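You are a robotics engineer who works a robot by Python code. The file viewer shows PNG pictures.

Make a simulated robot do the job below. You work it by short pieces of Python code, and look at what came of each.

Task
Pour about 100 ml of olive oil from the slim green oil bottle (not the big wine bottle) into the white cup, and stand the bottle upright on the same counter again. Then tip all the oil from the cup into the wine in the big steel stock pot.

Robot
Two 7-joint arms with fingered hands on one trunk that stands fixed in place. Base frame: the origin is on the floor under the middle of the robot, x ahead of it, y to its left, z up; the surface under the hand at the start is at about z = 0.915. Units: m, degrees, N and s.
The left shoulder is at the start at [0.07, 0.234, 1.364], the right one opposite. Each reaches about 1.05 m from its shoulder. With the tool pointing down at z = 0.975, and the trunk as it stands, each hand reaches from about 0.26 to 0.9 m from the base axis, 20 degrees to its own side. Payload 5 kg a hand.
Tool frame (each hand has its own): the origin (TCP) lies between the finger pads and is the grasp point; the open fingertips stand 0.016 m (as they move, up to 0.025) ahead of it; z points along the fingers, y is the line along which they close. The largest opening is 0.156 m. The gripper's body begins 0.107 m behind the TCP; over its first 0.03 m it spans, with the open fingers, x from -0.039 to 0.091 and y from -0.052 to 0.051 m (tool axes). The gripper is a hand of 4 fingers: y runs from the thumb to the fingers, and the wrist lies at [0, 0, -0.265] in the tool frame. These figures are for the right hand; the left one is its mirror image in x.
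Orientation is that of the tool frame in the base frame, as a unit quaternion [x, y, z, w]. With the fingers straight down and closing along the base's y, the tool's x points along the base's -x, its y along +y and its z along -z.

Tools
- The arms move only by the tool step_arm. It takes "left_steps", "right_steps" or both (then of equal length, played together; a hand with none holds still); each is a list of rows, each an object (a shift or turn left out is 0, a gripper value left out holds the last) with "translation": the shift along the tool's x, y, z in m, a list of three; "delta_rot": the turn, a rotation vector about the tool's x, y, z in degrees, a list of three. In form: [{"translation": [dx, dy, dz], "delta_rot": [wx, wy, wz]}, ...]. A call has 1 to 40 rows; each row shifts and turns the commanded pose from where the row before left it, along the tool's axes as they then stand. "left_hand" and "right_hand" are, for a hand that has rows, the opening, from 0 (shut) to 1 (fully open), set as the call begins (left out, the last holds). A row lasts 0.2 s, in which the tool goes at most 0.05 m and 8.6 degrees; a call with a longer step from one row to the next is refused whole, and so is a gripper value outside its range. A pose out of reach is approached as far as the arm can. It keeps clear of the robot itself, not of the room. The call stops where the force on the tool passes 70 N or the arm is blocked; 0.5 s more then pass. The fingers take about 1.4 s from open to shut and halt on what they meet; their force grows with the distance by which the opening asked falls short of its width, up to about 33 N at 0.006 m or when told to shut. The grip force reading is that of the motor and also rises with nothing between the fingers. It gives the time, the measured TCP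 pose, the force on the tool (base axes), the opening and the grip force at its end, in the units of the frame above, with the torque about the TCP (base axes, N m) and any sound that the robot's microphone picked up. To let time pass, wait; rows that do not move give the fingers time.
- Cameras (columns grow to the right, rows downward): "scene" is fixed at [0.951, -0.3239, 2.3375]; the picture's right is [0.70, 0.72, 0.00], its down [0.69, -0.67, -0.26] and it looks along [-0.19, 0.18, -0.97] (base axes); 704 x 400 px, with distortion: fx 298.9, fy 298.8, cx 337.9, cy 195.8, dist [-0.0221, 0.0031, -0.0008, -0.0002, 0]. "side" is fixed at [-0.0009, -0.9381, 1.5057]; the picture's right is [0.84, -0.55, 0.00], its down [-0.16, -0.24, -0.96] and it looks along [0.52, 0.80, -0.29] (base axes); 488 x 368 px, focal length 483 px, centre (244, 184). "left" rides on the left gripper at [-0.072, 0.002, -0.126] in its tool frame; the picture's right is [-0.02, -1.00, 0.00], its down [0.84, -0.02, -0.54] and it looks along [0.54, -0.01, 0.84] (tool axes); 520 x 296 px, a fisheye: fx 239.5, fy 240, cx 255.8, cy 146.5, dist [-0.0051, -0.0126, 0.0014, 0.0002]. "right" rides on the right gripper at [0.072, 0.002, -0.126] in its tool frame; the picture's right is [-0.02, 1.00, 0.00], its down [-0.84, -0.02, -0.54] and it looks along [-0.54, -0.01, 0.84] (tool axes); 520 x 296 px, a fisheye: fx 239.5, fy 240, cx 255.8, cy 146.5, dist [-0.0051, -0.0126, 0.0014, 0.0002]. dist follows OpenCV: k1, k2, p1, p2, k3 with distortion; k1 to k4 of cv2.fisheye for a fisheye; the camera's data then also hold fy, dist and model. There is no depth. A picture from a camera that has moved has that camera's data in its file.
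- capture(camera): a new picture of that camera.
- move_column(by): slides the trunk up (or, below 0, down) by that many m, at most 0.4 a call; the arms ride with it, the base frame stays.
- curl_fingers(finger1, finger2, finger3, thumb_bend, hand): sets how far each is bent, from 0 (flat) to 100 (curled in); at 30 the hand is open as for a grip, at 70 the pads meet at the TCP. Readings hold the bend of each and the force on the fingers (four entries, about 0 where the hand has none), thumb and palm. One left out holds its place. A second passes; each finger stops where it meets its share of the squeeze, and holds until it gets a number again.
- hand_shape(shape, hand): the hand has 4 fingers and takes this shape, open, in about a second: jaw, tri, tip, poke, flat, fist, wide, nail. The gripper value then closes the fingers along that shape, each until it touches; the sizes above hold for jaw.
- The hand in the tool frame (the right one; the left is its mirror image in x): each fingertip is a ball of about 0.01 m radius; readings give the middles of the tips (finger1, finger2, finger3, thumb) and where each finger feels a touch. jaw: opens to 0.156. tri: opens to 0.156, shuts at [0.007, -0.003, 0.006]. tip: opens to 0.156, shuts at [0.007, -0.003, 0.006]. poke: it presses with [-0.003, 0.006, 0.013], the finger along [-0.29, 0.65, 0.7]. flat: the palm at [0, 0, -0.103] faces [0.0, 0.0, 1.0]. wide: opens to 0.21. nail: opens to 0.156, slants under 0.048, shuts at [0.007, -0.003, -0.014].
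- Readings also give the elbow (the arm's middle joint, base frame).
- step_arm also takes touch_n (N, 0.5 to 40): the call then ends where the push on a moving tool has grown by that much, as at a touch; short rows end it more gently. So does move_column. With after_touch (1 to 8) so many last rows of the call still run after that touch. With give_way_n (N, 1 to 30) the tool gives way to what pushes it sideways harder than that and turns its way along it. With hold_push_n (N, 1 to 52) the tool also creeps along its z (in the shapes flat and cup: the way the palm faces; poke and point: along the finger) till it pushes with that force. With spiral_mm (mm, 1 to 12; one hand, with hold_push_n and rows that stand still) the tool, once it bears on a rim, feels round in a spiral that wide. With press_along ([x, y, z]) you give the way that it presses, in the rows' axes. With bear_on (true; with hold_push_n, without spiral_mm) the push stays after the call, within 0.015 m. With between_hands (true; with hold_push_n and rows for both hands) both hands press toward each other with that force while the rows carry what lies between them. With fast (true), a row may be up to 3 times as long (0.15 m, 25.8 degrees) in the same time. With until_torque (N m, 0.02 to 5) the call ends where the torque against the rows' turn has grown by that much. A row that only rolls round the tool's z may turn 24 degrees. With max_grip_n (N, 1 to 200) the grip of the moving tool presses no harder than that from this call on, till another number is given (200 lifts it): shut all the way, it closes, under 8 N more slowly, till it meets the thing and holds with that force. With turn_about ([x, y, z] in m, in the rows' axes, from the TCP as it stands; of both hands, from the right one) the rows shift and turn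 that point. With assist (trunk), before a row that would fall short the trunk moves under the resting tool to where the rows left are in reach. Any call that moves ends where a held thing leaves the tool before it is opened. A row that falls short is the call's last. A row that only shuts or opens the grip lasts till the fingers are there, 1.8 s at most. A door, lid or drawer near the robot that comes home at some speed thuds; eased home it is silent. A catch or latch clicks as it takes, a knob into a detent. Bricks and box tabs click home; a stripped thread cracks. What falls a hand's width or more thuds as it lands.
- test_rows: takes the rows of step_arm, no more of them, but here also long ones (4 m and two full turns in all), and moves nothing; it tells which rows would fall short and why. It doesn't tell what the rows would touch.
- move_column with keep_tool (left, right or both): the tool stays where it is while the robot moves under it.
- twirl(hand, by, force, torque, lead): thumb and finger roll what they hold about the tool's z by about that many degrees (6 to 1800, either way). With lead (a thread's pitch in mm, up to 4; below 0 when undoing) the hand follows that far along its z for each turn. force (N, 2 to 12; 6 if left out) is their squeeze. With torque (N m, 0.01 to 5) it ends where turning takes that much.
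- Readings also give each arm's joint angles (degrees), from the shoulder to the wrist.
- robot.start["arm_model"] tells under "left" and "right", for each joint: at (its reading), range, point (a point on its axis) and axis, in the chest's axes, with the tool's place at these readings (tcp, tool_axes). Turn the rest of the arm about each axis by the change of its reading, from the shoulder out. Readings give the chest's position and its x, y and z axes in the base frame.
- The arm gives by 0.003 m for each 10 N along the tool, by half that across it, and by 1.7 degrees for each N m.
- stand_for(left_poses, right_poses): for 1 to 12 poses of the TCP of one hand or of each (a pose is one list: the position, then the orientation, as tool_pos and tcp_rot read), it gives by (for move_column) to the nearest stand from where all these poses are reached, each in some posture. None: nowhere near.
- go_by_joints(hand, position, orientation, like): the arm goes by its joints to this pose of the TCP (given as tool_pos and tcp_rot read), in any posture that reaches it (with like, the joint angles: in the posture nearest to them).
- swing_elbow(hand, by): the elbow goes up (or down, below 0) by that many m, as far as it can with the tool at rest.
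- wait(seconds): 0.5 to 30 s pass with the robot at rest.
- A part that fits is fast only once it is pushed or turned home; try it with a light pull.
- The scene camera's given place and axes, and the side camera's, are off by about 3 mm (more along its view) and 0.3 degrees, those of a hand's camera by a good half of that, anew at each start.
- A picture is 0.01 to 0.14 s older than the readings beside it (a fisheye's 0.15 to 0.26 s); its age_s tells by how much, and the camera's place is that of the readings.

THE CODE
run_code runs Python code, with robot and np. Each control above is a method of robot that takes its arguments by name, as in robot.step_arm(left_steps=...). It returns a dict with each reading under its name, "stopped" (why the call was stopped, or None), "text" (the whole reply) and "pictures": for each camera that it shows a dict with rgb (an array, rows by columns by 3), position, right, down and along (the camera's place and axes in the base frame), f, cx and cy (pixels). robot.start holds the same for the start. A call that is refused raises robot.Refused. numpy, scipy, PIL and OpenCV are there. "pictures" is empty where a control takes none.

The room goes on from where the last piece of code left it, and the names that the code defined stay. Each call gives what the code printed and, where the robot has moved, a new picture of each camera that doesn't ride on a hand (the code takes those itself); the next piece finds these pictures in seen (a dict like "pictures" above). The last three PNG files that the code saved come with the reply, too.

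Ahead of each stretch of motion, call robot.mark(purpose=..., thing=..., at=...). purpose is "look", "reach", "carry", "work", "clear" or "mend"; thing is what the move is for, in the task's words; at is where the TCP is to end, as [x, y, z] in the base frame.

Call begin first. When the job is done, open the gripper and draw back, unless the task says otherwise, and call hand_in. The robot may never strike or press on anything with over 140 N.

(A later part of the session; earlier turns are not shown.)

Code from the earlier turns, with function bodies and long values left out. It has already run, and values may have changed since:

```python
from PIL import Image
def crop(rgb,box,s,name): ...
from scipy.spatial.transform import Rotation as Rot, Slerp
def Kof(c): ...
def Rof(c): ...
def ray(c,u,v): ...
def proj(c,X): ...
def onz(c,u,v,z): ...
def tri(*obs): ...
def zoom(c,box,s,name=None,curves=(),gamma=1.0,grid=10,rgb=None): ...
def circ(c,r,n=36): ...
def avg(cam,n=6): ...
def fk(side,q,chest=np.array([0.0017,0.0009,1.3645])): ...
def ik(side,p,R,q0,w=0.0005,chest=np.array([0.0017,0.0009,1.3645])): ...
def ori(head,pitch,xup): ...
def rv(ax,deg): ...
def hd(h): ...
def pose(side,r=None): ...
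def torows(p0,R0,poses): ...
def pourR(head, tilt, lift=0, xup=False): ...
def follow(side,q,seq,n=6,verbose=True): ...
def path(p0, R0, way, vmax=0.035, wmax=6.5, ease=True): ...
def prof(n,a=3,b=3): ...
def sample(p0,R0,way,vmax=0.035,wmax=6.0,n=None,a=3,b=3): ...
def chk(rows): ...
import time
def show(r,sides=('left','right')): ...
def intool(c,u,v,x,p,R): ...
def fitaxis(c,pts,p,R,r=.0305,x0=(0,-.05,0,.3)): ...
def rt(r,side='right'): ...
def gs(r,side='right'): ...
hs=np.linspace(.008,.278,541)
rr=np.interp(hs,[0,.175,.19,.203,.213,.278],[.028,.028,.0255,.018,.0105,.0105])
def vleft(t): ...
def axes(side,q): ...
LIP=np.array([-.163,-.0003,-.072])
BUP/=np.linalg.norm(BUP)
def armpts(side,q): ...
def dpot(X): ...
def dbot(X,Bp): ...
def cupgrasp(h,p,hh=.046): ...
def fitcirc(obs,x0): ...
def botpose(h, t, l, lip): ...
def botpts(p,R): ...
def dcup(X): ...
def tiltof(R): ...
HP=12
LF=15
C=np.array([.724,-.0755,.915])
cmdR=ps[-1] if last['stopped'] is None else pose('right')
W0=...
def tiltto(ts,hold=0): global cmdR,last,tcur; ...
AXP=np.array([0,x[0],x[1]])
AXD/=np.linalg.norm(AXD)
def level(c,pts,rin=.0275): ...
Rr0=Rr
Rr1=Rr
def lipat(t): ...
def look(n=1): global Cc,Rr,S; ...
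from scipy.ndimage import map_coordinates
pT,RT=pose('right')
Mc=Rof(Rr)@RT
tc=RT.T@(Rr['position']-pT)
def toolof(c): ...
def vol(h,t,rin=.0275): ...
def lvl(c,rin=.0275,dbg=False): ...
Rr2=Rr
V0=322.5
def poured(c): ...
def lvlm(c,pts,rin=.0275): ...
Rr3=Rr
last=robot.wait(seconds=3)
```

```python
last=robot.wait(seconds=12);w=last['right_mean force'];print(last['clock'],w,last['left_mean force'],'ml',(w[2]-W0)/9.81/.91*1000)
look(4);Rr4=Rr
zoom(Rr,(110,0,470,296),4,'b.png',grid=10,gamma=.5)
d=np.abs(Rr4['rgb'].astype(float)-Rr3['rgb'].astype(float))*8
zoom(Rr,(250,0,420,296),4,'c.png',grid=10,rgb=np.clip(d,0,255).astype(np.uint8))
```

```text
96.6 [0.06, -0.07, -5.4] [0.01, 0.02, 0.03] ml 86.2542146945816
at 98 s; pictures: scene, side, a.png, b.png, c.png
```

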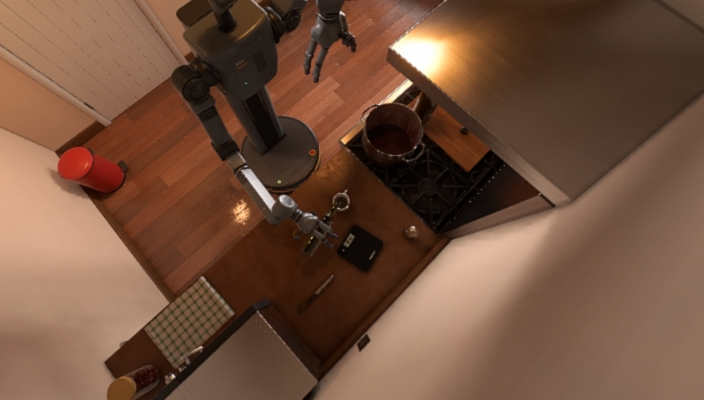

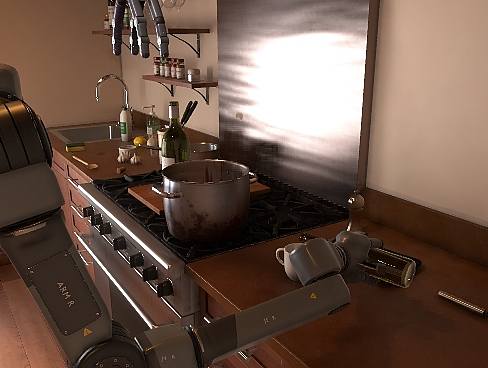

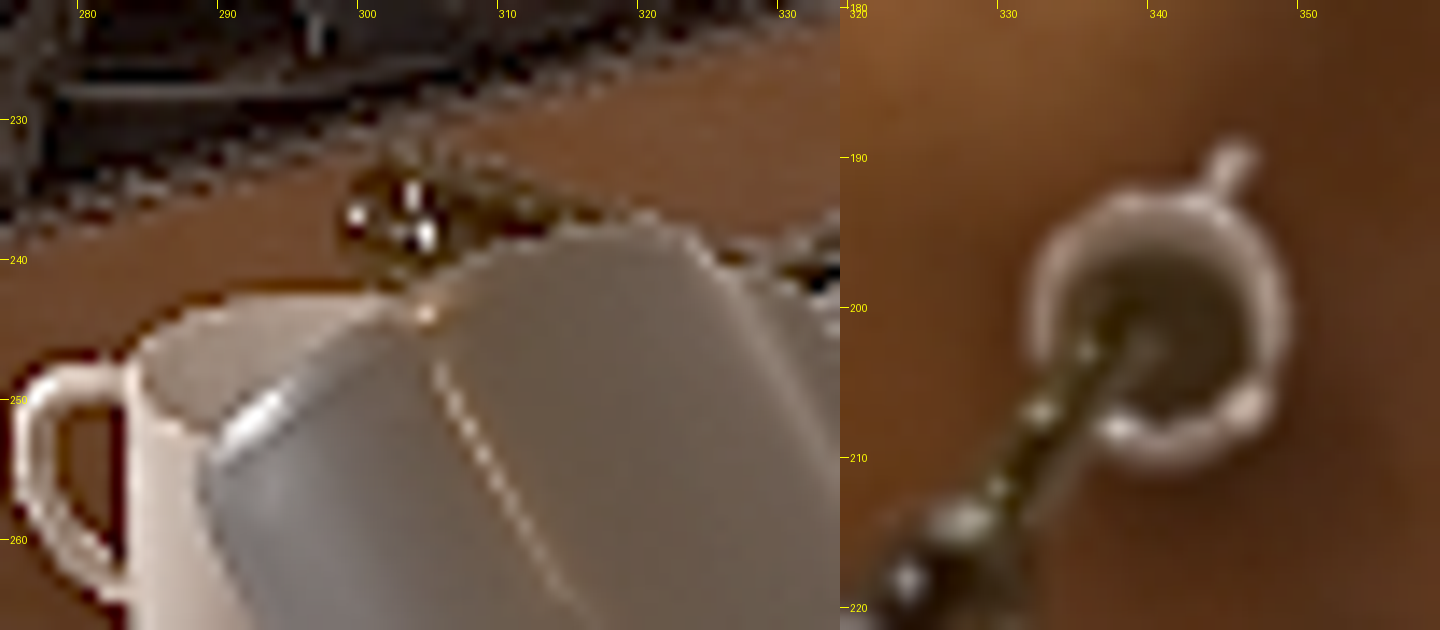

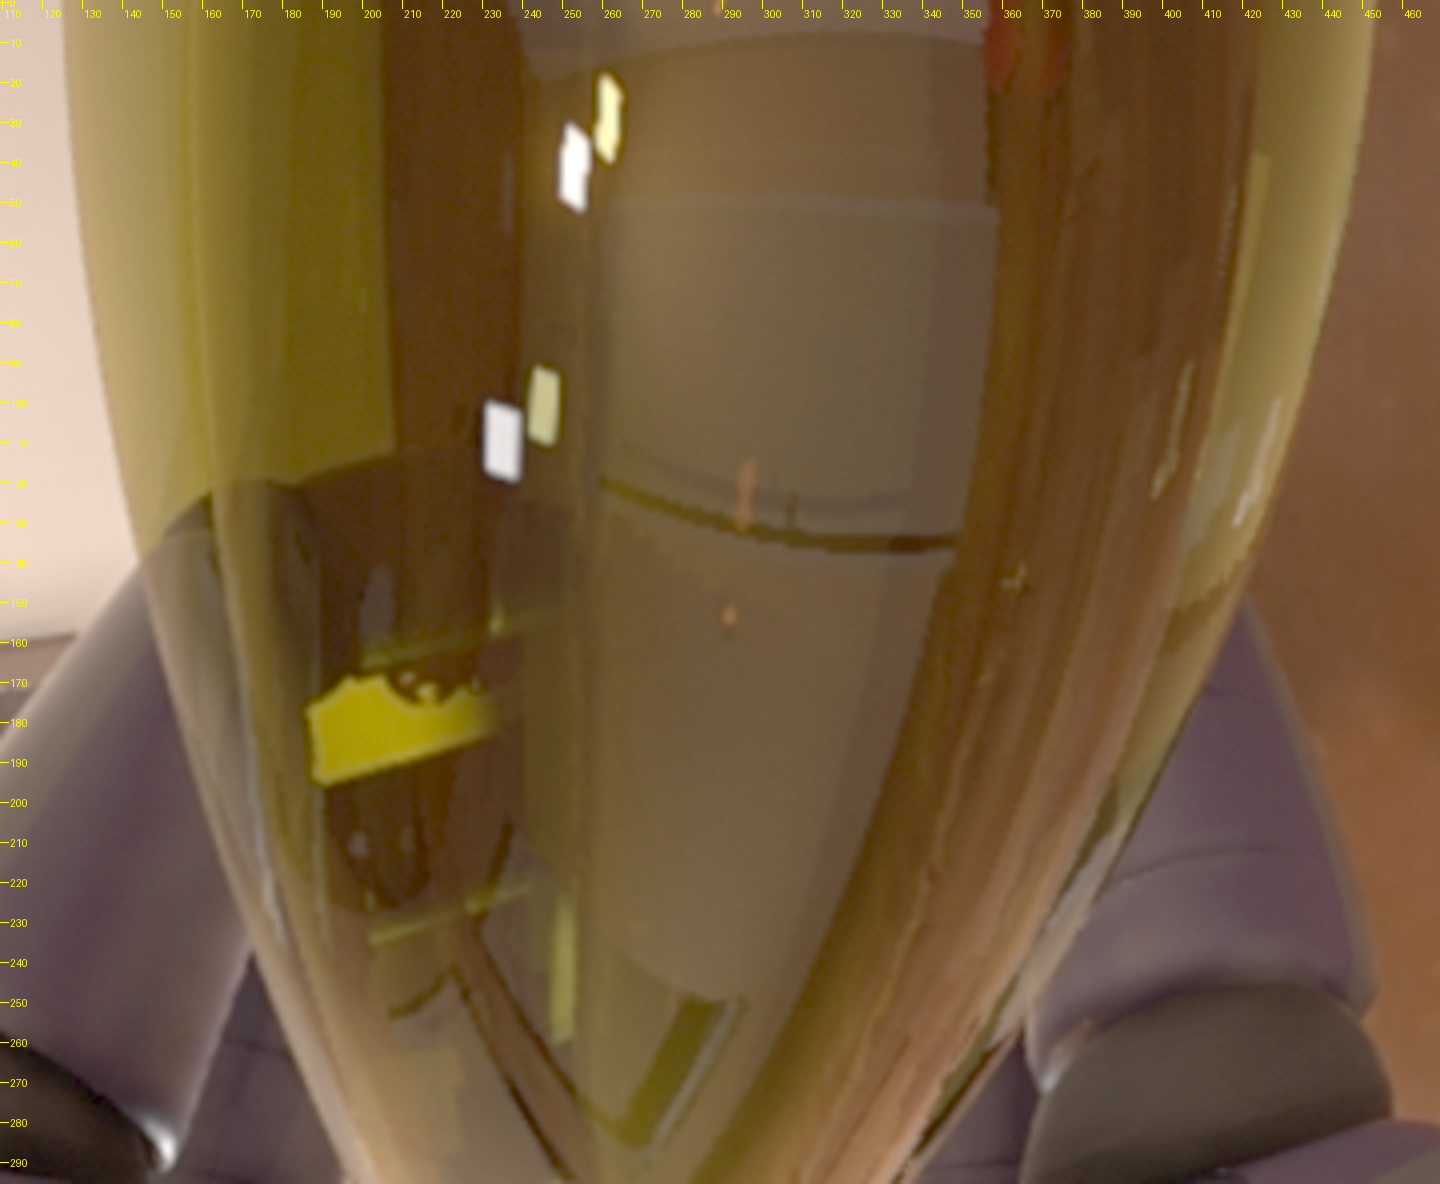

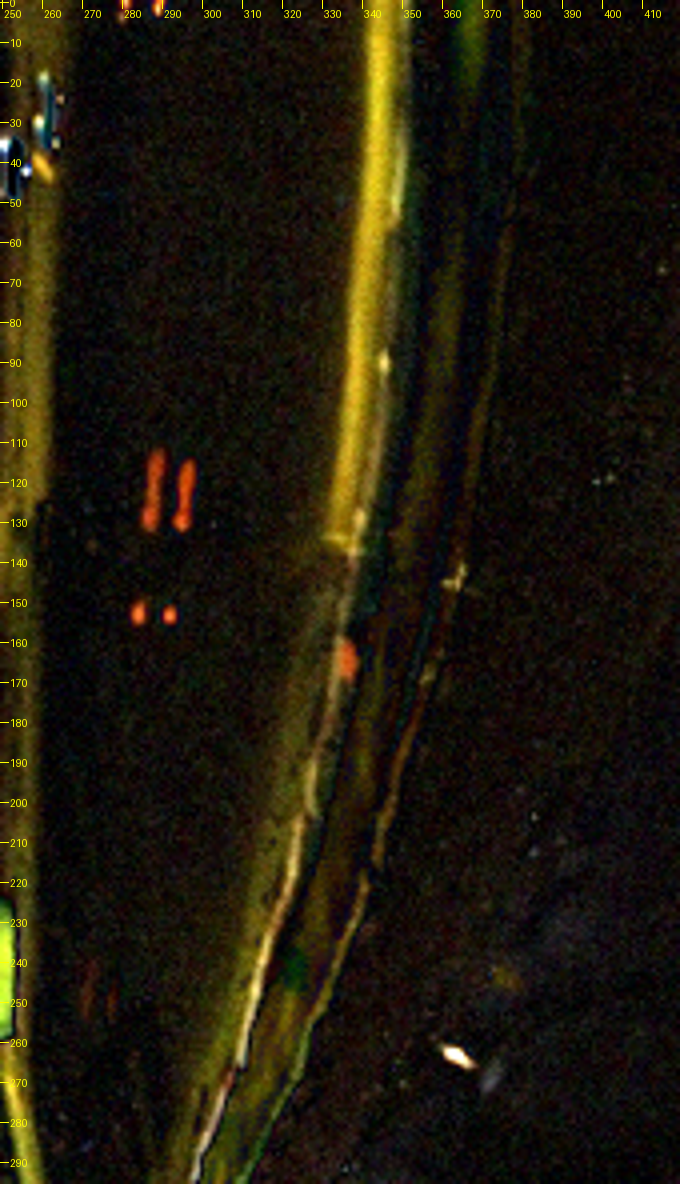

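```python
L0_=[(212,10),(218,55),(226.5,100),(235.5,150),(252,240),(258,280)]
L1_=[(246.5,20),(251,80),(256,150),(259.5,200),(262.5,240),(266,280)]
L2_=[(269.5,10),(271.5,60),(273.5,120),(272.5,200),(272.5,240),(271.5,285)]
L3_=[(351,30),(347,90),(341.5,130),(328.5,200),(313,255),(301,285)]
L4_=[(381,30),(373.5,90),(365.5,143),(348,200),(330,250),(312,290)]
for c,L in((Rr0,L0_),(Rr1,L1_),(Rr2,L2_),(Rr3,L3_),(Rr4,L4_)): print(lvlm(c,L),lvlm(c,L,.0285),lvlm(c,L,.0265))
R6=avg('right',4)
d=np.abs(R6['rgb'].astype(float)-Rr4['rgb'].astype(float))*12
zoom(Rr,(250,0,420,296),4,'c.png',grid=10,rgb=np.clip(d,0,255).astype(np.uint8))
```

```text
(array([-10.9, -10.8, -10.9, -11. , -10.9, -10.5]), np.float64(321.0)) (array([-10.7, -10.7, -10.8, -10.9, -10.8, -10.4]), np.float64(343.0)) (array([-11. , -10.9, -11. , -11.1, -11. , -10.6]), np.float64(299.7))
(array([-3.5, -3.6, -3.6, -3.7, -3.8, -4.1]), np.float64(324.8)) (array([-3.3, -3.3, -3.4, -3.5, -3.6, -3.8]), np.float64(348.6)) (array([-3.7, -3.8, -3.9, -3.9, -4. , -4.3]), np.float64(301.9))
(array([ 0.1, -0. , -0.2, -0.3, -0.6, -0.9]), np.float64(320.6)) (array([ 0.4,  0.3,  0.1,  0. , -0.2, -0.6]), np.float64(345.4)) (array([-0.2, -0.3, -0.5, -0.6, -0.9, -1.3]), np.float64(296.8))
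(array([ 1.9,  1.3,  0.9,  0. , -0.9, -1.1]), np.float64(252.5)) (array([ 2.6,  2. ,  1.7,  0.8,  0. , -0.2]), np.float64(280.8)) (array([ 1.2,  0.5,  0.2, -0.8, -1.8, -2. ]), np.float64(225.4))
(array([-2.2, -2.7, -3.8, -4.2, -5.3, -6.6]), np.float64(198.4)) (array([-1.2, -1.7, -2.6, -3. , -4. , -5.1]), np.float64(229.4)) (array([-3.2, -3.8, -5. , -5.5, -6.7, -8.3]), np.float64(168.1))
at 98 s; pictures: c.png
```

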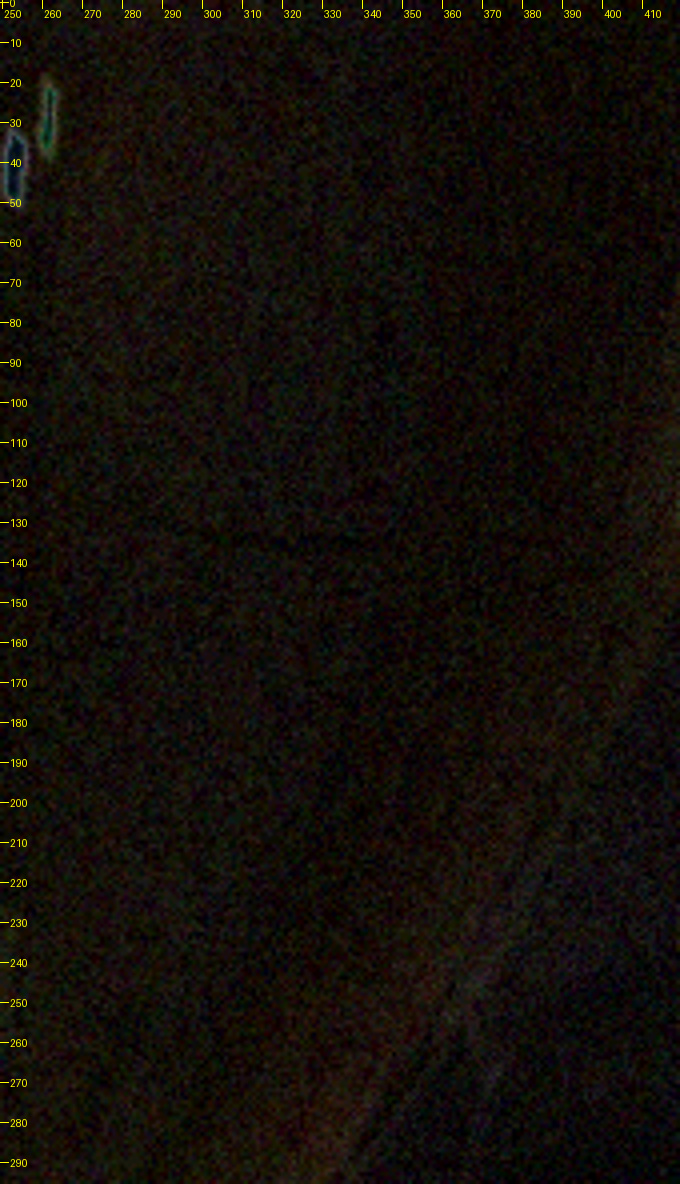

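```python
def lvlf(c,pts,rin,far):
    p,R=toolof(c);q=p+R@AXP;a=R@AXD;lip=q+.163*a;out=[];ss=[]
    for u,v in pts:
        o,d=ray(c,u,v);oo=o-q;oo=oo-a*(a@oo);dd=d-a*(a@d)
        A=dd@dd;Bq=oo@dd;D=Bq*Bq-A*(oo@oo-rin**2)
        X=o+d*(-Bq+(1 if far else -1)*np.sqrt(max(D,0)))/A;out.append(X[2]-lip[2]);ss.append((X-q)@a)
    return np.round(np.array(out)*1000,1),np.round(np.array(ss)*1000)
ims=[np.array(zoom(c,(190,0,290,296),3,grid=10,gamma=.5)) for c in (Rr0,Rr1,Rr2,Rr3,R6)]
Image.fromarray(np.hstack(ims)).save('a.png')
print(lvlf(Rr1,[(216.5,10),(223,100),(233,200),(250,290)],.0265,True),lvlf(Rr1,L1_,.0265,False))
print(lvlf(Rr2,[(226,10),(229,100),(238,200),(249,290)],.0265,True),lvlf(Rr2,L2_,.0265,False))
print(lvlf(Rr3,[(251,10),(249,120),(247,220),(253,290)],.0265,True),lvlf(Rr3,L3_,.0265,False))
print(lvlf(Rr4,[(265,10),(262,100),(258,200),(259,290)],.0265,True),lvlf(Rr4,L4_,.0265,False))
pp,RRp=pose('right')
print(fitaxis(R6,[(125.5,10),(129,60),(144,140),(170,230),(193,285),(452.5,10),(444.5,70),(422,140),(377,230),(342,280)],pp,RRp,x0=(0.005,-.07,0,0)))
S6=avg('side',6)
zoom(S6,(345,235,425,295),14,'b.png',gamma=.55)
```

```text
(array([-6. , -5.3, -4. , -4.8]), array([-71., -42.,   5., 118.])) (array([-3.7, -3.8, -3.9, -3.9, -4. , -4.3]), array([-71., -64., -55., -46., -36., -19.]))
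(array([-3.1, -2.3, -2.4, -2.8]), array([-71., -42.,   6., 118.])) (array([-0.2, -0.3, -0.5, -0.6, -0.9, -1.3]), array([-72., -67., -60., -47., -36., -16.]))
(array([-1.4, -1.2, -0.3, -4.4]), array([-71., -33.,  23., 119.])) (array([ 1.2,  0.5,  0.2, -0.8, -1.8, -2. ]), array([-71., -64., -58., -46., -28., -12.]))
(array([-5.8, -5.7, -5.5, -9.1]), array([-71., -40.,   9., 119.])) (array([-3.2, -3.8, -5. , -5.5, -6.7, -8.3]), array([-71., -64., -56., -44., -27.,  -1.]))
(array([ 0.0015, -0.0766,  0.0611, -0.0079]), array([-0.1,  0.1, -0. ,  0.1, -0.1, -0.3,  0.2,  0.2,  0.1, -0.2]))
at 98 s; pictures: a.png, b.png
```

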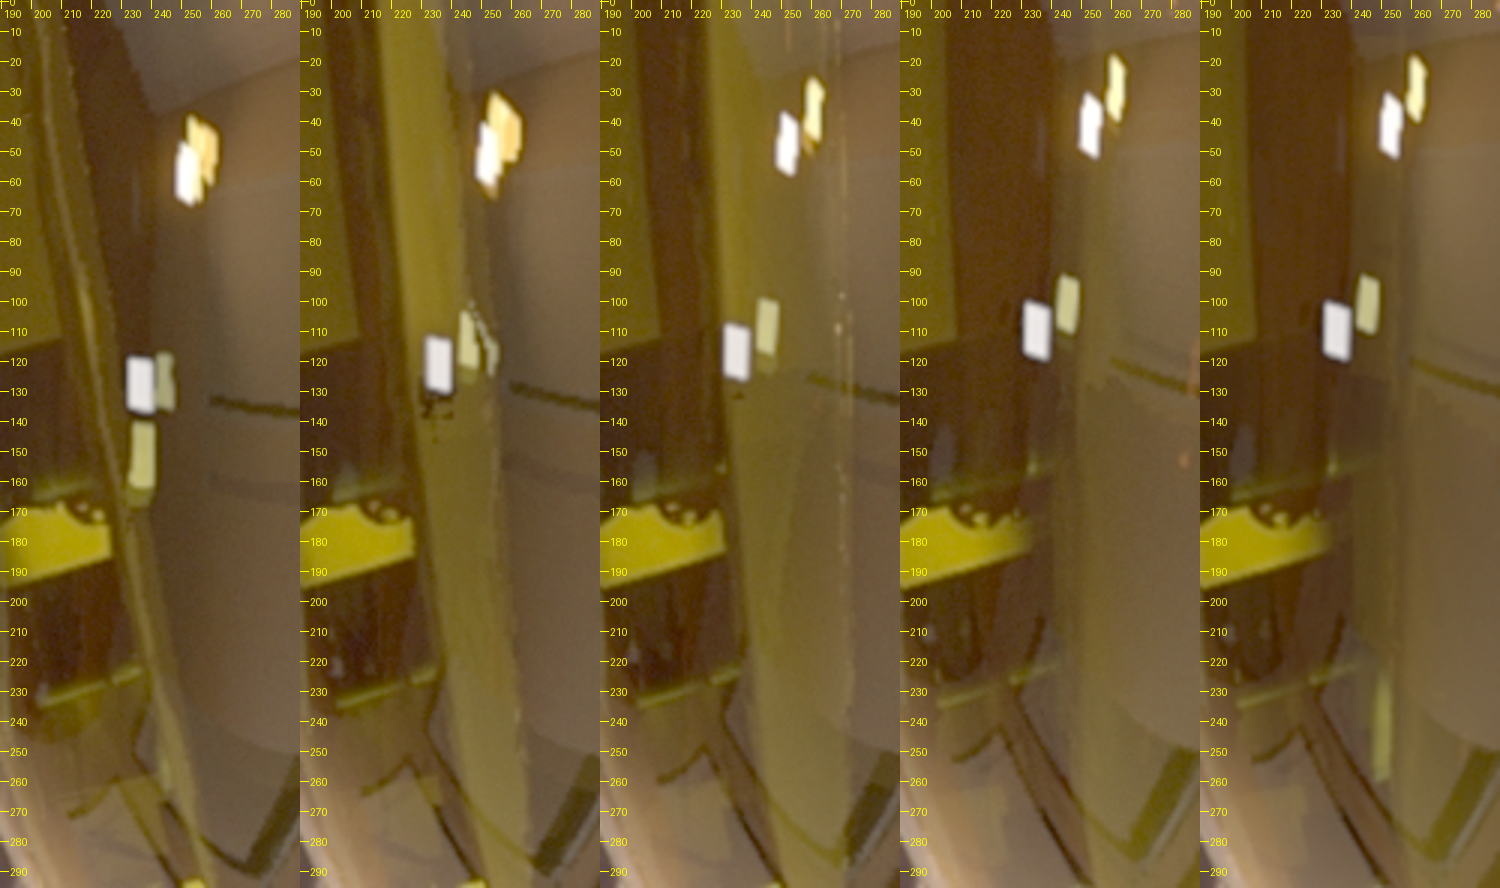

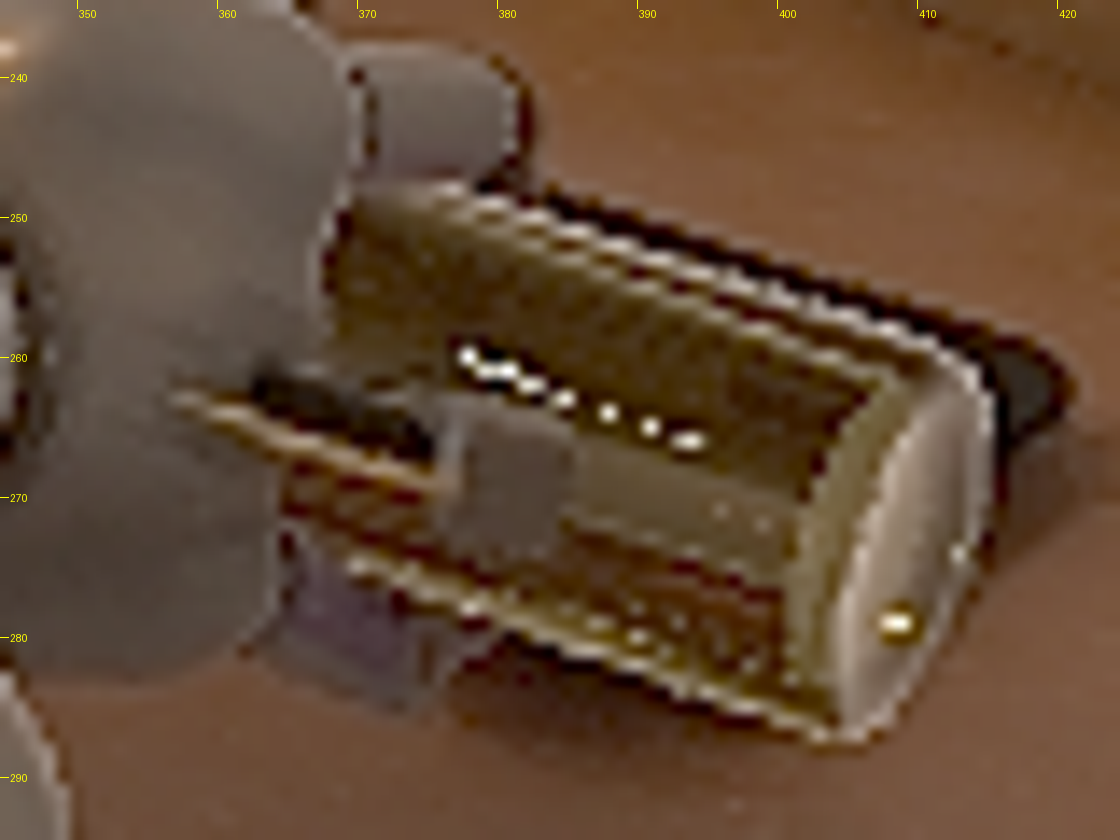

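```python
last=robot.wait(seconds=15);w=last['right_mean force'];print(last['clock'],w,last['left_mean force'],'ml',(w[2]-W0)/9.81/.91*1000);gs(last)
look(4);Rr5=Rr
d=np.abs(Rr5['rgb'].astype(float)-R6['rgb'].astype(float))*10
zoom(Rr,(230,0,420,296),4,'b.png',grid=10,rgb=np.clip(d,0,255).astype(np.uint8))
```

```text
112.7 [-0.04, 0.03, -5.29] [0.06, -0.02, 0.0] ml 98.57624536523616
t 112.7 None bend [61.0, 67.0, 94.0, 98.0] ff [14.9, 5.8, 6.7, 0.0, 20.4, 0.2] touch [[0.0228, 0.0355, -0.079], [-0.0217, 0.0349, -0.0802], [-0.0222, 0.0168, -0.0447], [0.0217, -0.0075, -0.0442]] F [-0.04, 0.03, -5.29] T [0.14, -0.34, -0.03]
at 113 s; pictures: scene, side, a.png, b.png
```

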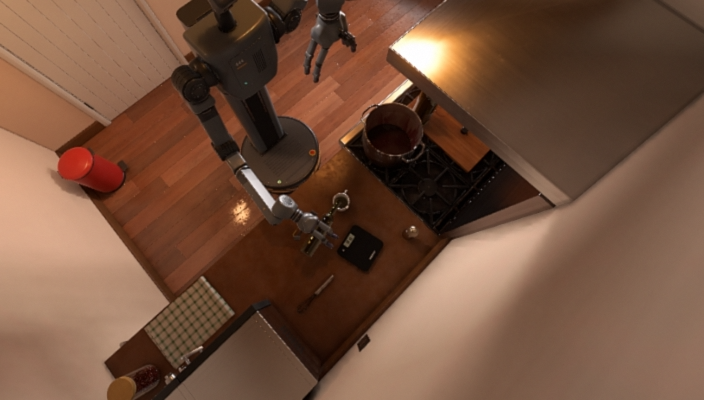

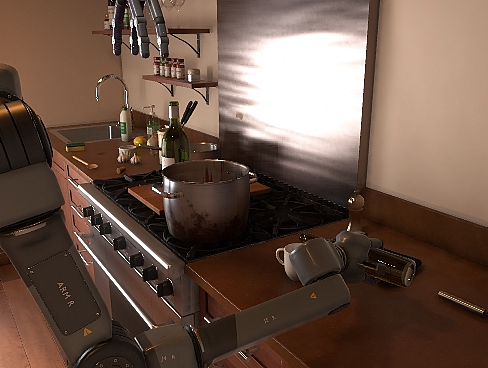

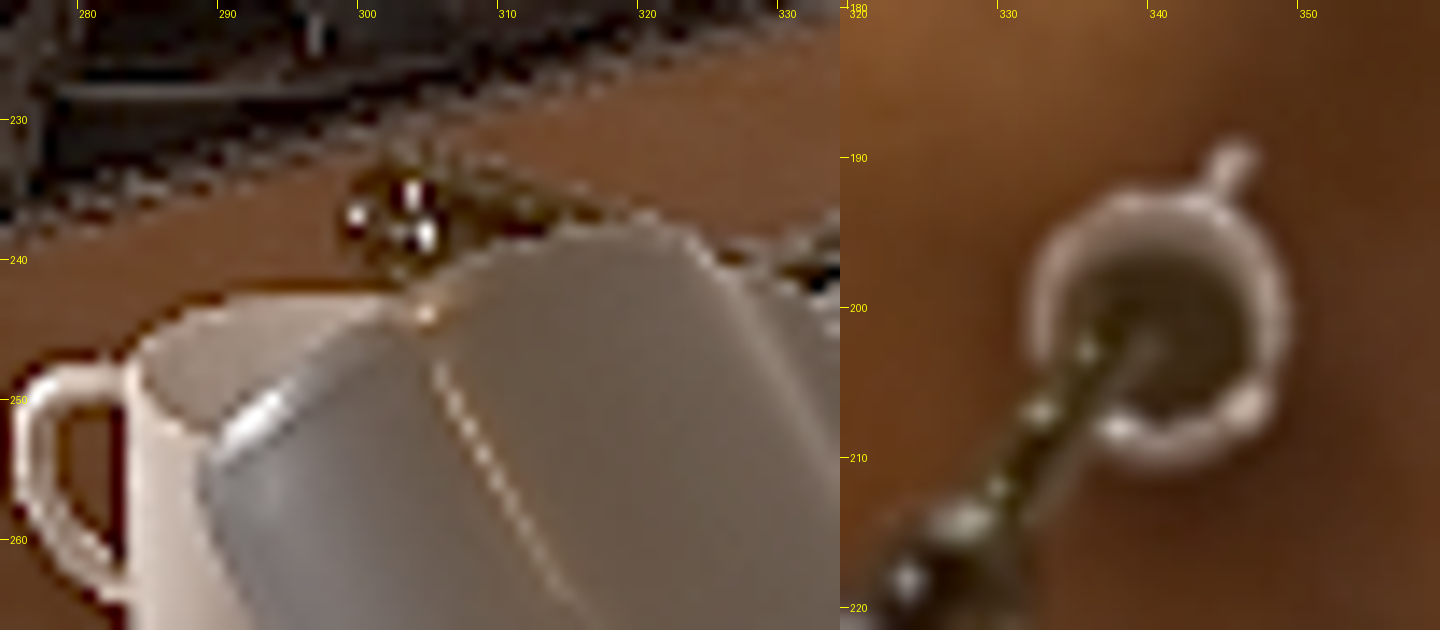

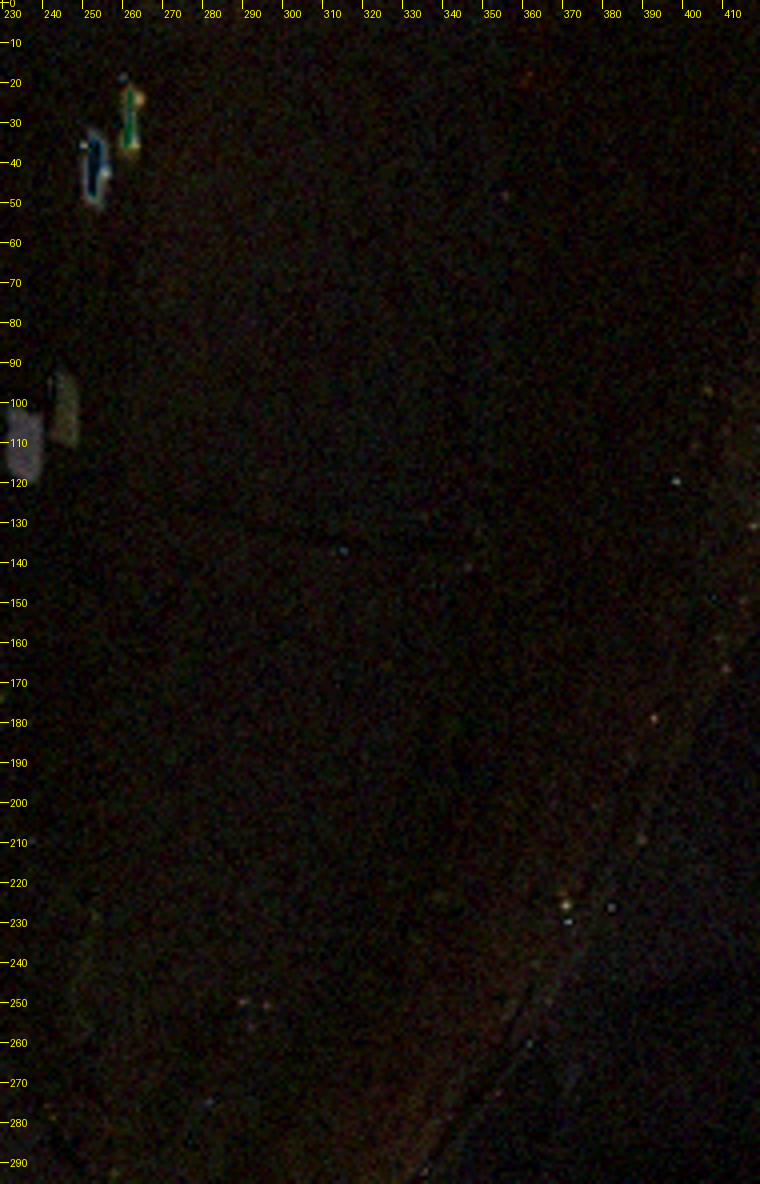

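```python
def cupgrasp(h,p,xup=True,hh=.046,dz=.010):
    R=ori(h,p,xup);return C+[0,0,hh]-dz*R[:,2],R
def mkcup(pc,Rc,beta,h):
    # cup frame in the tool: axis, pour direction, lip
    a=Rc.T@np.array([0,0,1.]);d=Rc.T@hd(h-beta);lip=Rc.T@(C+[0,0,.077]+.039*hd(h-beta)-pc);return a,d,lip
def cuppose(cf,t,head,lip):
    a,d,l=cf;t=np.radians(t);up=np.cos(t)*a-np.sin(t)*d
    f=np.array([0,0,1.])-up*up[2];f/=np.linalg.norm(f)
    R=np.c_[hd(head),np.cross([0,0,1.],hd(head)),[0,0,1.]]@np.c_[f,np.cross(up,f),up].T
    return np.array(lip)-R@l,R
def report(seq,q,Bp,n=4):
    p0,R0,_=fk('right',q)
    for p,R in seq:
        sl=Slerp([0,1],Rot.from_matrix([R0,R]));db=dp=9;em=0
        for s in np.linspace(0,1,n+1)[1:]:
            q,e=ik('right',p0+(p-p0)*s,sl(s).as_matrix(),q);A,Hh=armpts('right',q);X=np.vstack([A,Hh]);db=min(db,dbot(X,Bp));dp=min(dp,dpot(X));em=max(em,e)
        print(p.round(3),q.round().astype(int),'e',round(em,3),'bottle',round(db,3),'pot',round(dp,3),'low',X[X[:,0]>.5][:,2].min().round(3) if (X[:,0]>.5).any() else None,'W',fk('right',q)[2][5].round(2))
        p0,R0=p,R
    return q
Bp=np.array([.572,-.10,.915])
for hc,pc_ in((75,30),):
    pc,Rc=cupgrasp(hc,pc_);cf=mkcup(pc,Rc,50,hc)
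    Rr_=ori(40,0,False)
    s0=[(Bp+[0,0,.115]+.075*hd(40),Rr_),(Bp+[0,0,.125]-.07*hd(40),Rr_),(np.array([.60,-.22,1.07]),ori(57,15,False)@rv([0,0,1],-90)),(pc-.12*Rc[:,2],Rc),(pc,Rc)]
    s1=[(pc+[0,0,.2],Rc),cuppose(cf,0,55,[.74,.08,1.27]),cuppose(cf,10,40,[.70,.27,1.23]),cuppose(cf,60,40,[.69,.28,1.18]),cuppose(cf,90,40,[.69,.28,1.17]),cuppose(cf,122,40,[.69,.28,1.17])]
    report(s0+s1,np.array([-13,-3,5.6,101,-90,56,-3.6]),Bp)
```

```text
[ 0.629 -0.052  1.03 ] [-16  -9   4 103 -94  46  -5] e 0.0 bottle 0.001 pot 0.177 low 0.939 W [ 0.43 -0.22  1.03]
[ 0.518 -0.145  1.04 ] [-33  -7  13 117 -84  55  -8] e 0.0 bottle 0.037 pot 0.208 low 1.006 W [ 0.32 -0.32  1.04]
[ 0.6  -0.22  1.07] [ -8  19  18 102 -89  73 -75] e 0.0 bottle 0.046 pot 0.317 low 1.002 W [ 0.46 -0.43  1.14]
[ 0.695 -0.184  1.026] [  22   26   -1   74  -97   85 -170] e 0.0 bottle 0.038 pot 0.319 low 0.997 W [ 0.64 -0.41  1.16]
[ 0.722 -0.084  0.966] [  24   18   -9   67 -101   76 -172] e 0.0 bottle 0.04 pot 0.217 low 0.937 W [ 0.66 -0.31  1.1 ]
[ 0.722 -0.084  1.166] [  35   22   -8   80 -100   86 -151] e 0.0 bottle 0.04 pot 0.217 low 1.137 W [ 0.66 -0.31  1.3 ]
[0.696 0.07  1.244] [  36   13  -18  102 -127   75 -112] e 0.0 bottle 0.032 pot 0.118 low 1.215 W [ 0.56 -0.12  1.38]
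[0.652 0.276 1.212] [  41   -7  -38   97 -164   78  -71] e 0.0 bottle 0.074 pot 0.062 low 1.176 W [0.49 0.14 1.37]
[0.664 0.317 1.206] [  50  -17  -37   80 -164   85   -4] e 0.0 bottle 0.116 pot 0.068 low 1.154 W [0.53 0.2  1.4 ]
[0.682 0.306 1.215] [  45  -10  -39   88 -164   72   33] e 0.0 bottle 0.109 pot 0.079 low 1.15 W [0.51 0.16 1.36]
[0.683 0.279 1.222] [  69   17  -73   99 -164   44  104] e 0.041 bottle 0.088 pot 0.021 low 1.144 W [0.49 0.11 1.28]
at 113 s; pictures: none, as the robot has not moved
```

```python
Bp=np.array([.570,-.103,.915]);HB=60
BUP_old,LIP_old=BUP.copy(),LIP.copy()
p_a=[botpose(HP,84,LF,lipat(84)),botpose(HP,73,LF,lipat(73))]
BUP=-np.array([1,.046,-.013]);BUP/=np.linalg.norm(BUP);LIP=np.array([0,.003,-.0762])+.163*BUP
way=p_a+[botpose(24,46,10,[.688,-.112,1.18]),botpose(42,16,3,[.612,-.125,1.238]),botpose(HB,0,0,Bp+[0,0,.278+.012])]
ps=sample(*cmdR,way,vmax=.025,wmax=4.5,a=3,b=4);rows=torows(*cmdR,ps);print(chk(rows))
q=np.array(last['right_joint angles']);mins=[]
for p,R in ps:
    X=botpts(p,R);q,e=ik('right',p,R,q);A,_=armpts('right',q);mins.append((X[:,2].min(),dcup(X),A[A[:,0]>.5][:,2].min() if (A[:,0]>.5).any() else 9))
print(np.round(mins,3).T)
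t=robot.test_rows(right_steps=rows);print(t['text'])
m=np.min(mins,0)
if 'every row is in reach' in t['text'] and m[0]>.924 and m[1]>.015 and m[2]>.93:
    robot.mark(purpose='carry',thing='slim green oil bottle back to the counter',at=(ps[-1][0]-[0,0,.012]).round(3).tolist())
    last=robot.step_arm(right_steps=rows);cmdR=ps[-1] if last['stopped'] is None else pose('right');rt(last)
    time.sleep(.3)
    R7=avg('right',3);S7=avg('side',4);C7=avg('scene',4);p7,RR7=pose('right')
    cv=[circ(p7+RR7@(LIP-s*BUP),r_,16) for s,r_ in((0,.014),(.103,.0305),(.278,.0305))]
    zoom(S7,(215,165,325,325),7,'a.png',gamma=.6,curves=cv)
    zoom(C7,(275,150,375,240),9,'b.png',gamma=.6,curves=cv[:1])
    zoom(R7,(0,0,520,296),3,'c.png',grid=20,gamma=.7)
```

```text
(26, np.float64(0.023), np.float64(4.6))
[[0.955 0.948 0.942 0.944 0.949 0.954 0.96  0.961 0.962 0.964 0.965 0.965
  0.964 0.964 0.964 0.963 0.963 0.963 0.962 0.96  0.955 0.948 0.94  0.933
  0.929 0.927]
 [0.021 0.02  0.025 0.038 0.053 0.059 0.066 0.062 0.057 0.054 0.055 0.057
  0.061 0.046 0.034 0.03  0.033 0.038 0.046 0.047 0.05  0.053 0.05  0.052
  0.057 0.059]
 [0.979 0.97  0.963 0.966 0.97  0.971 0.974 0.976 0.979 0.982 0.985 0.987
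  0.988 0.988 0.988 0.986 0.985 0.982 0.979 0.974 0.968 0.967 0.958 0.95
  0.944 0.942]]
every row is in reach
right fingertips at the last pose, as now bent (base frame): [[0.596, -0.019, 1.02], [0.599, -0.027, 1.065], [0.571, -0.062, 1.064], [0.571, -0.051, 1.02]]
t 118.3 stopped None
right_tool_pos: [0.6111, -0.0383, 1.0442]
right_tcp_rot: [-0.365, 0.6, 0.343, 0.624]
right_wrist_force: [0.5, -1.0, -5.4]
right_wrist_torque: [0.32, -0.21, 0.0]
right_width: 0.0254
right_gripper_force: 22.4
right_shape: fingers
right_bend: [61.0, 68.0, 94.0, 98.0]
right_finger forces: [13.7, 4.9, 6.5, 0.0, 21.2, 0.1]
right_fingertips: [[0.0218, 0.0253, 0.0091], [-0.0218, 0.0148, 0.0038], [-0.0214, 0.0234, -0.0395], [0.0218, 0.0314, -0.0326]]
right_touch: [[0.0234, 0.0365, -0.0799], [-0.0218, 0.0346, -0.0815], [-0.0208, 0.0172, -0.0462], [0.0221, -0.0259, -0.0689]]
right_joint angles: [-7.4, -0.2, 4.3, 96.6, -88.5, 64.5, -3.7]
right_elbow: [0.055, -0.2376, 1.0119]
right joints allow a turn about the tool's z of: [180.0, -160.0]
at 119 s; pictures: scene, side, a.png, b.png, c.png
```

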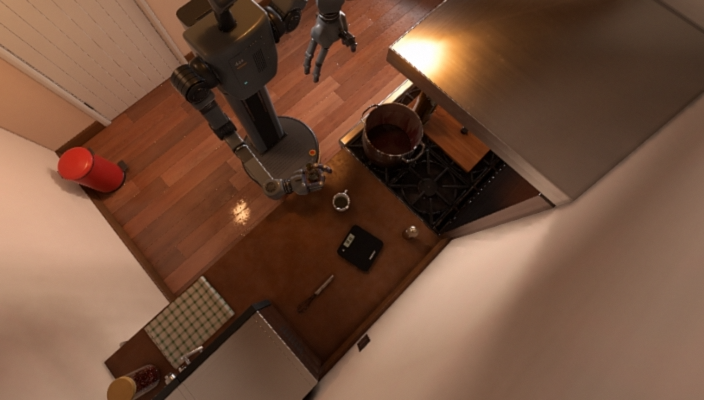

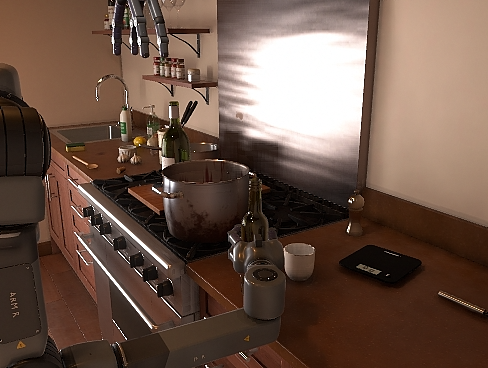

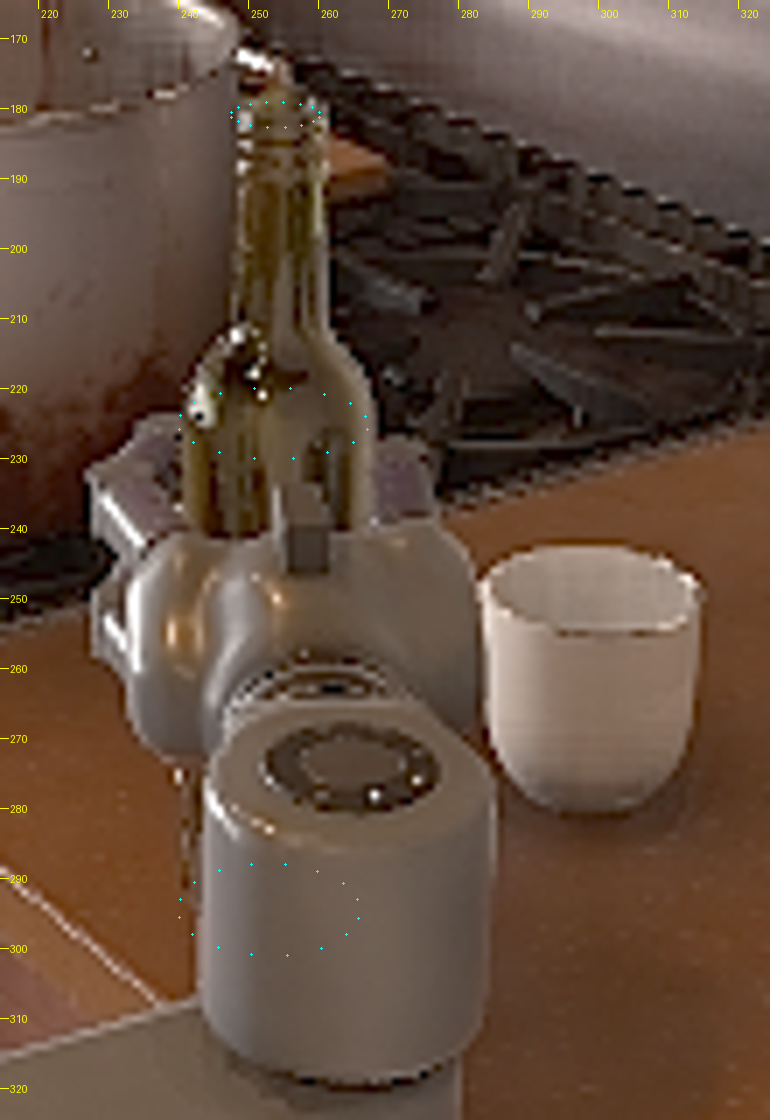

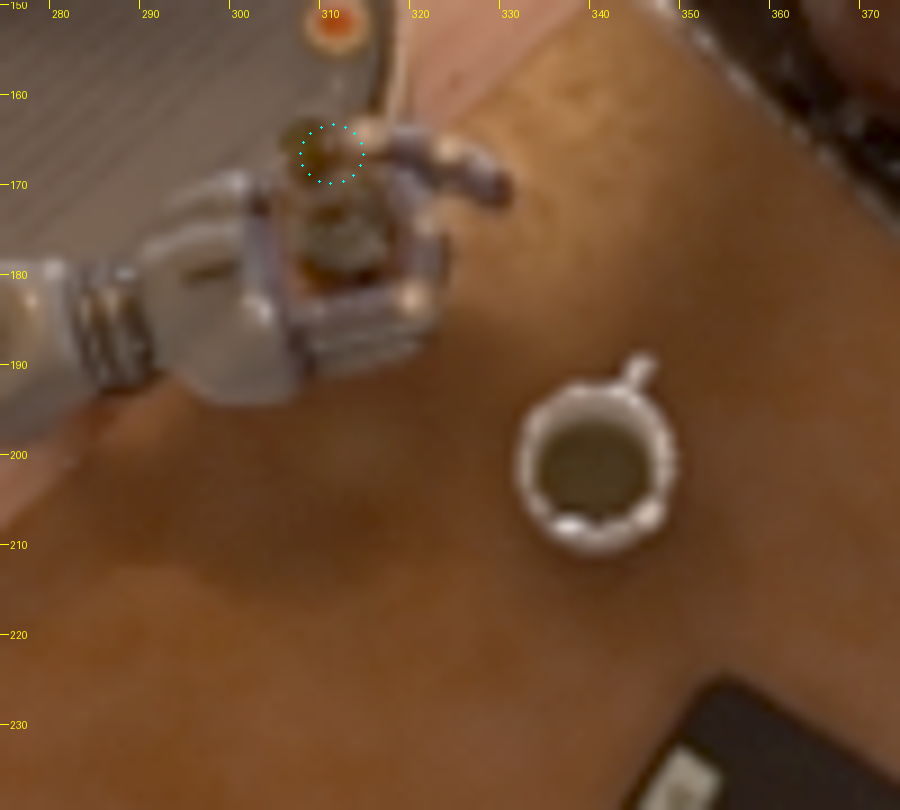

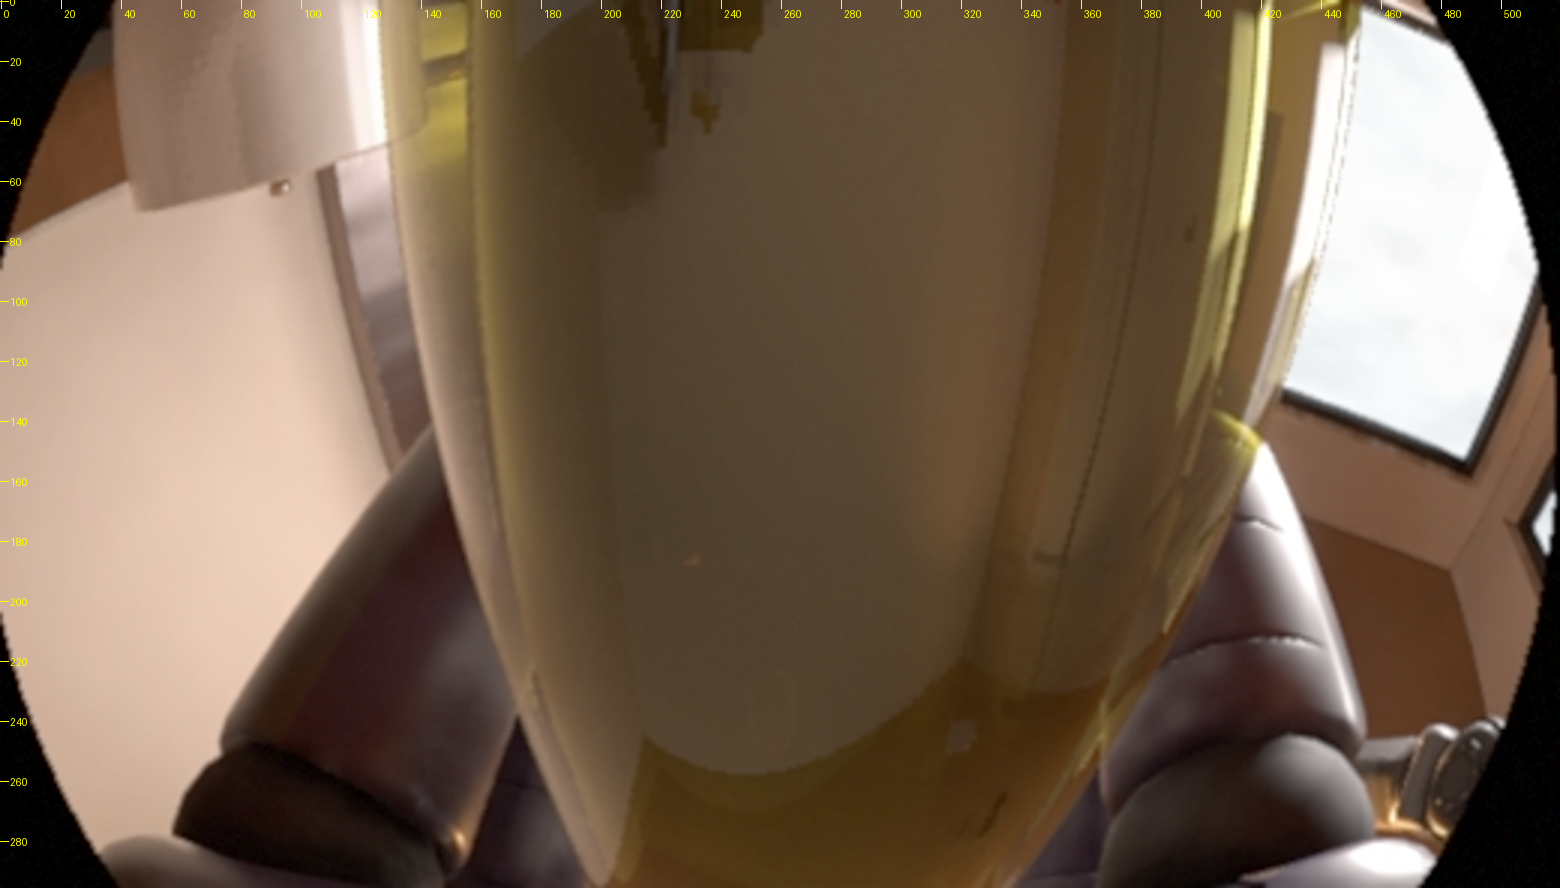

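```python
p,R=cmdR
ps=[(p-[0,0,d],R) for d in (.004,.008,.0105,.0125,.0145,.016,.0175,.019)]
last=robot.step_arm(right_steps=torows(*cmdR,ps),touch_n=3.0);rt(last)
cmdR=pose('right')
last=robot.wait(seconds=.6);gs(last);print(last['right_tool_pos'])
```

```text
t 120.3 stopped stopped in row 6 (right hand): the force on the tool changed by as much as was asked; the commanded pose now lies on the row's line, as far along as the tool got
right_tool_pos: [0.6113, -0.0394, 1.0318]
right_tcp_rot: [-0.366, 0.601, 0.343, 0.622]
right_wrist_force: [-0.1, 0.6, -4.8]
right_wrist_torque: [0.32, -0.24, 0.01]
right_width: 0.0257
right_gripper_force: 23.1
right_shape: fingers
right_bend: [61.0, 68.0, 94.0, 98.0]
right_finger forces: [13.8, 4.8, 6.5, 0.1, 21.3, 0.0]
right_fingertips: [[0.0218, 0.0253, 0.0091], [-0.0218, 0.0148, 0.0038], [-0.0214, 0.0234, -0.0395], [0.0218, 0.0314, -0.0326]]
right_touch: [[0.0233, 0.0365, -0.0793], [-0.022, 0.0343, -0.081], [-0.0224, 0.0166, -0.0463], [0.022, -0.0249, -0.0679]]
right_joint angles: [-7.4, -0.2, 4.3, 95.2, -88.0, 64.5, -5.2]
right_elbow: [0.055, -0.2376, 1.0119]
right joints allow a turn about the tool's z of: [180.0, -160.0]
t 120.9 None bend [61.0, 68.0, 94.0, 98.0] ff [13.9, 4.8, 6.4, 0.0, 21.4, 0.1] touch [[0.023, 0.0365, -0.0803], [-0.0215, 0.0343, -0.0811], [-0.0226, 0.0166, -0.0456], [0.0223, -0.0254, -0.0687]] F [0.19, 0.1, -5.23] T [0.33, -0.17, -0.01]
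[0.6114, -0.0393, 1.0323]
at 121 s; pictures: scene, side
```

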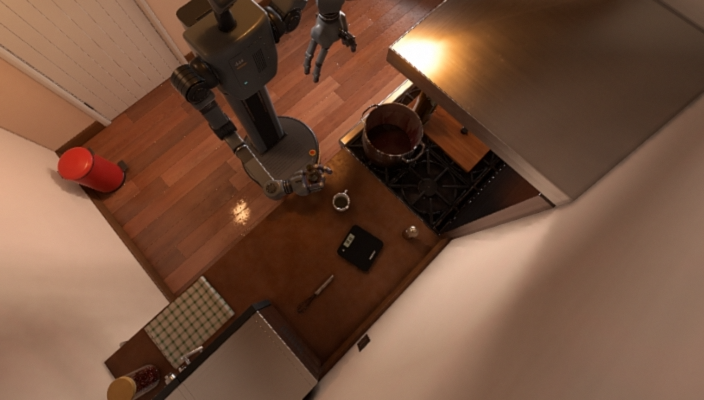

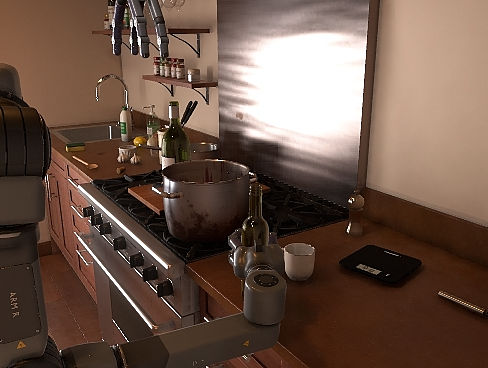

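```python
p,R=cmdR
last=robot.step_arm(right_steps=torows(*cmdR,[(p-[0,0,.001],R),(p-[0,0,.002],R)])+[{}]*4);gs(last);print(last['right_tool_pos'])
cmdR=(p-[0,0,.002],R)
if last['right_mean force'][2]>-3:
    robot.mark(purpose='clear',thing='slim green oil bottle',at=(p-.14*hd(HB)).round(3).tolist())
    last=robot.step_arm(right_steps=[{}],right_hand=0.58);rt(last)
    time.sleep(.4)
    R7=avg('right',3);S7=avg('side',4);C7=avg('scene',4)
    zoom(S7,(215,165,325,325),6,'a.png',gamma=.6)
    zoom(C7,(275,150,375,240),8,'b.png',gamma=.6)
    zoom(R7,(0,0,520,296),2,'c.png',grid=20,gamma=.7)
```

```text
t 122.2 None bend [61.0, 68.0, 94.0, 98.0] ff [13.7, 5.0, 6.3, 0.1, 21.9, 0.0] touch [[0.0232, 0.0356, -0.0806], [-0.0206, 0.0342, -0.0809], [-0.0217, 0.0166, -0.0456], [0.022, -0.0248, -0.0683]] F [0.48, 1.29, -1.62] T [0.15, -0.15, 0.01]
[0.6115, -0.0389, 1.0316]
t 123.7 stopped None
right_tool_pos: [0.6113, -0.0409, 1.0311]
right_tcp_rot: [-0.366, 0.599, 0.344, 0.624]
right_wrist_force: [0.0, 0.8, 0.0]
right_mean force: [0.22, 0.62, 0.8]
right_wrist_torque: [-0.05, -0.01, -0.02]
right_width: 0.0911
right_gripper_force: 0.1
right_shape: jaw
right_bend: [45.0, 45.0, 44.0, 47.0]
right_finger forces: [0.0, 0.1, 0.0, 0.1, 0.0, 0.0]
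right_fingertips: [[0.0219, 0.0575, 0.0056], [-0.0225, 0.0588, 0.0055], [-0.0214, -0.0601, 0.0064], [0.0221, -0.0524, 0.006]]
right_joint angles: [-7.4, -0.3, 4.3, 94.7, -87.5, 64.6, -6.0]
right_elbow: [0.0586, -0.231, 1.0115]
right joints allow a turn about the tool's z of: [180.0, -160.0]
at 124 s; pictures: scene, side, a.png, b.png, c.png
```

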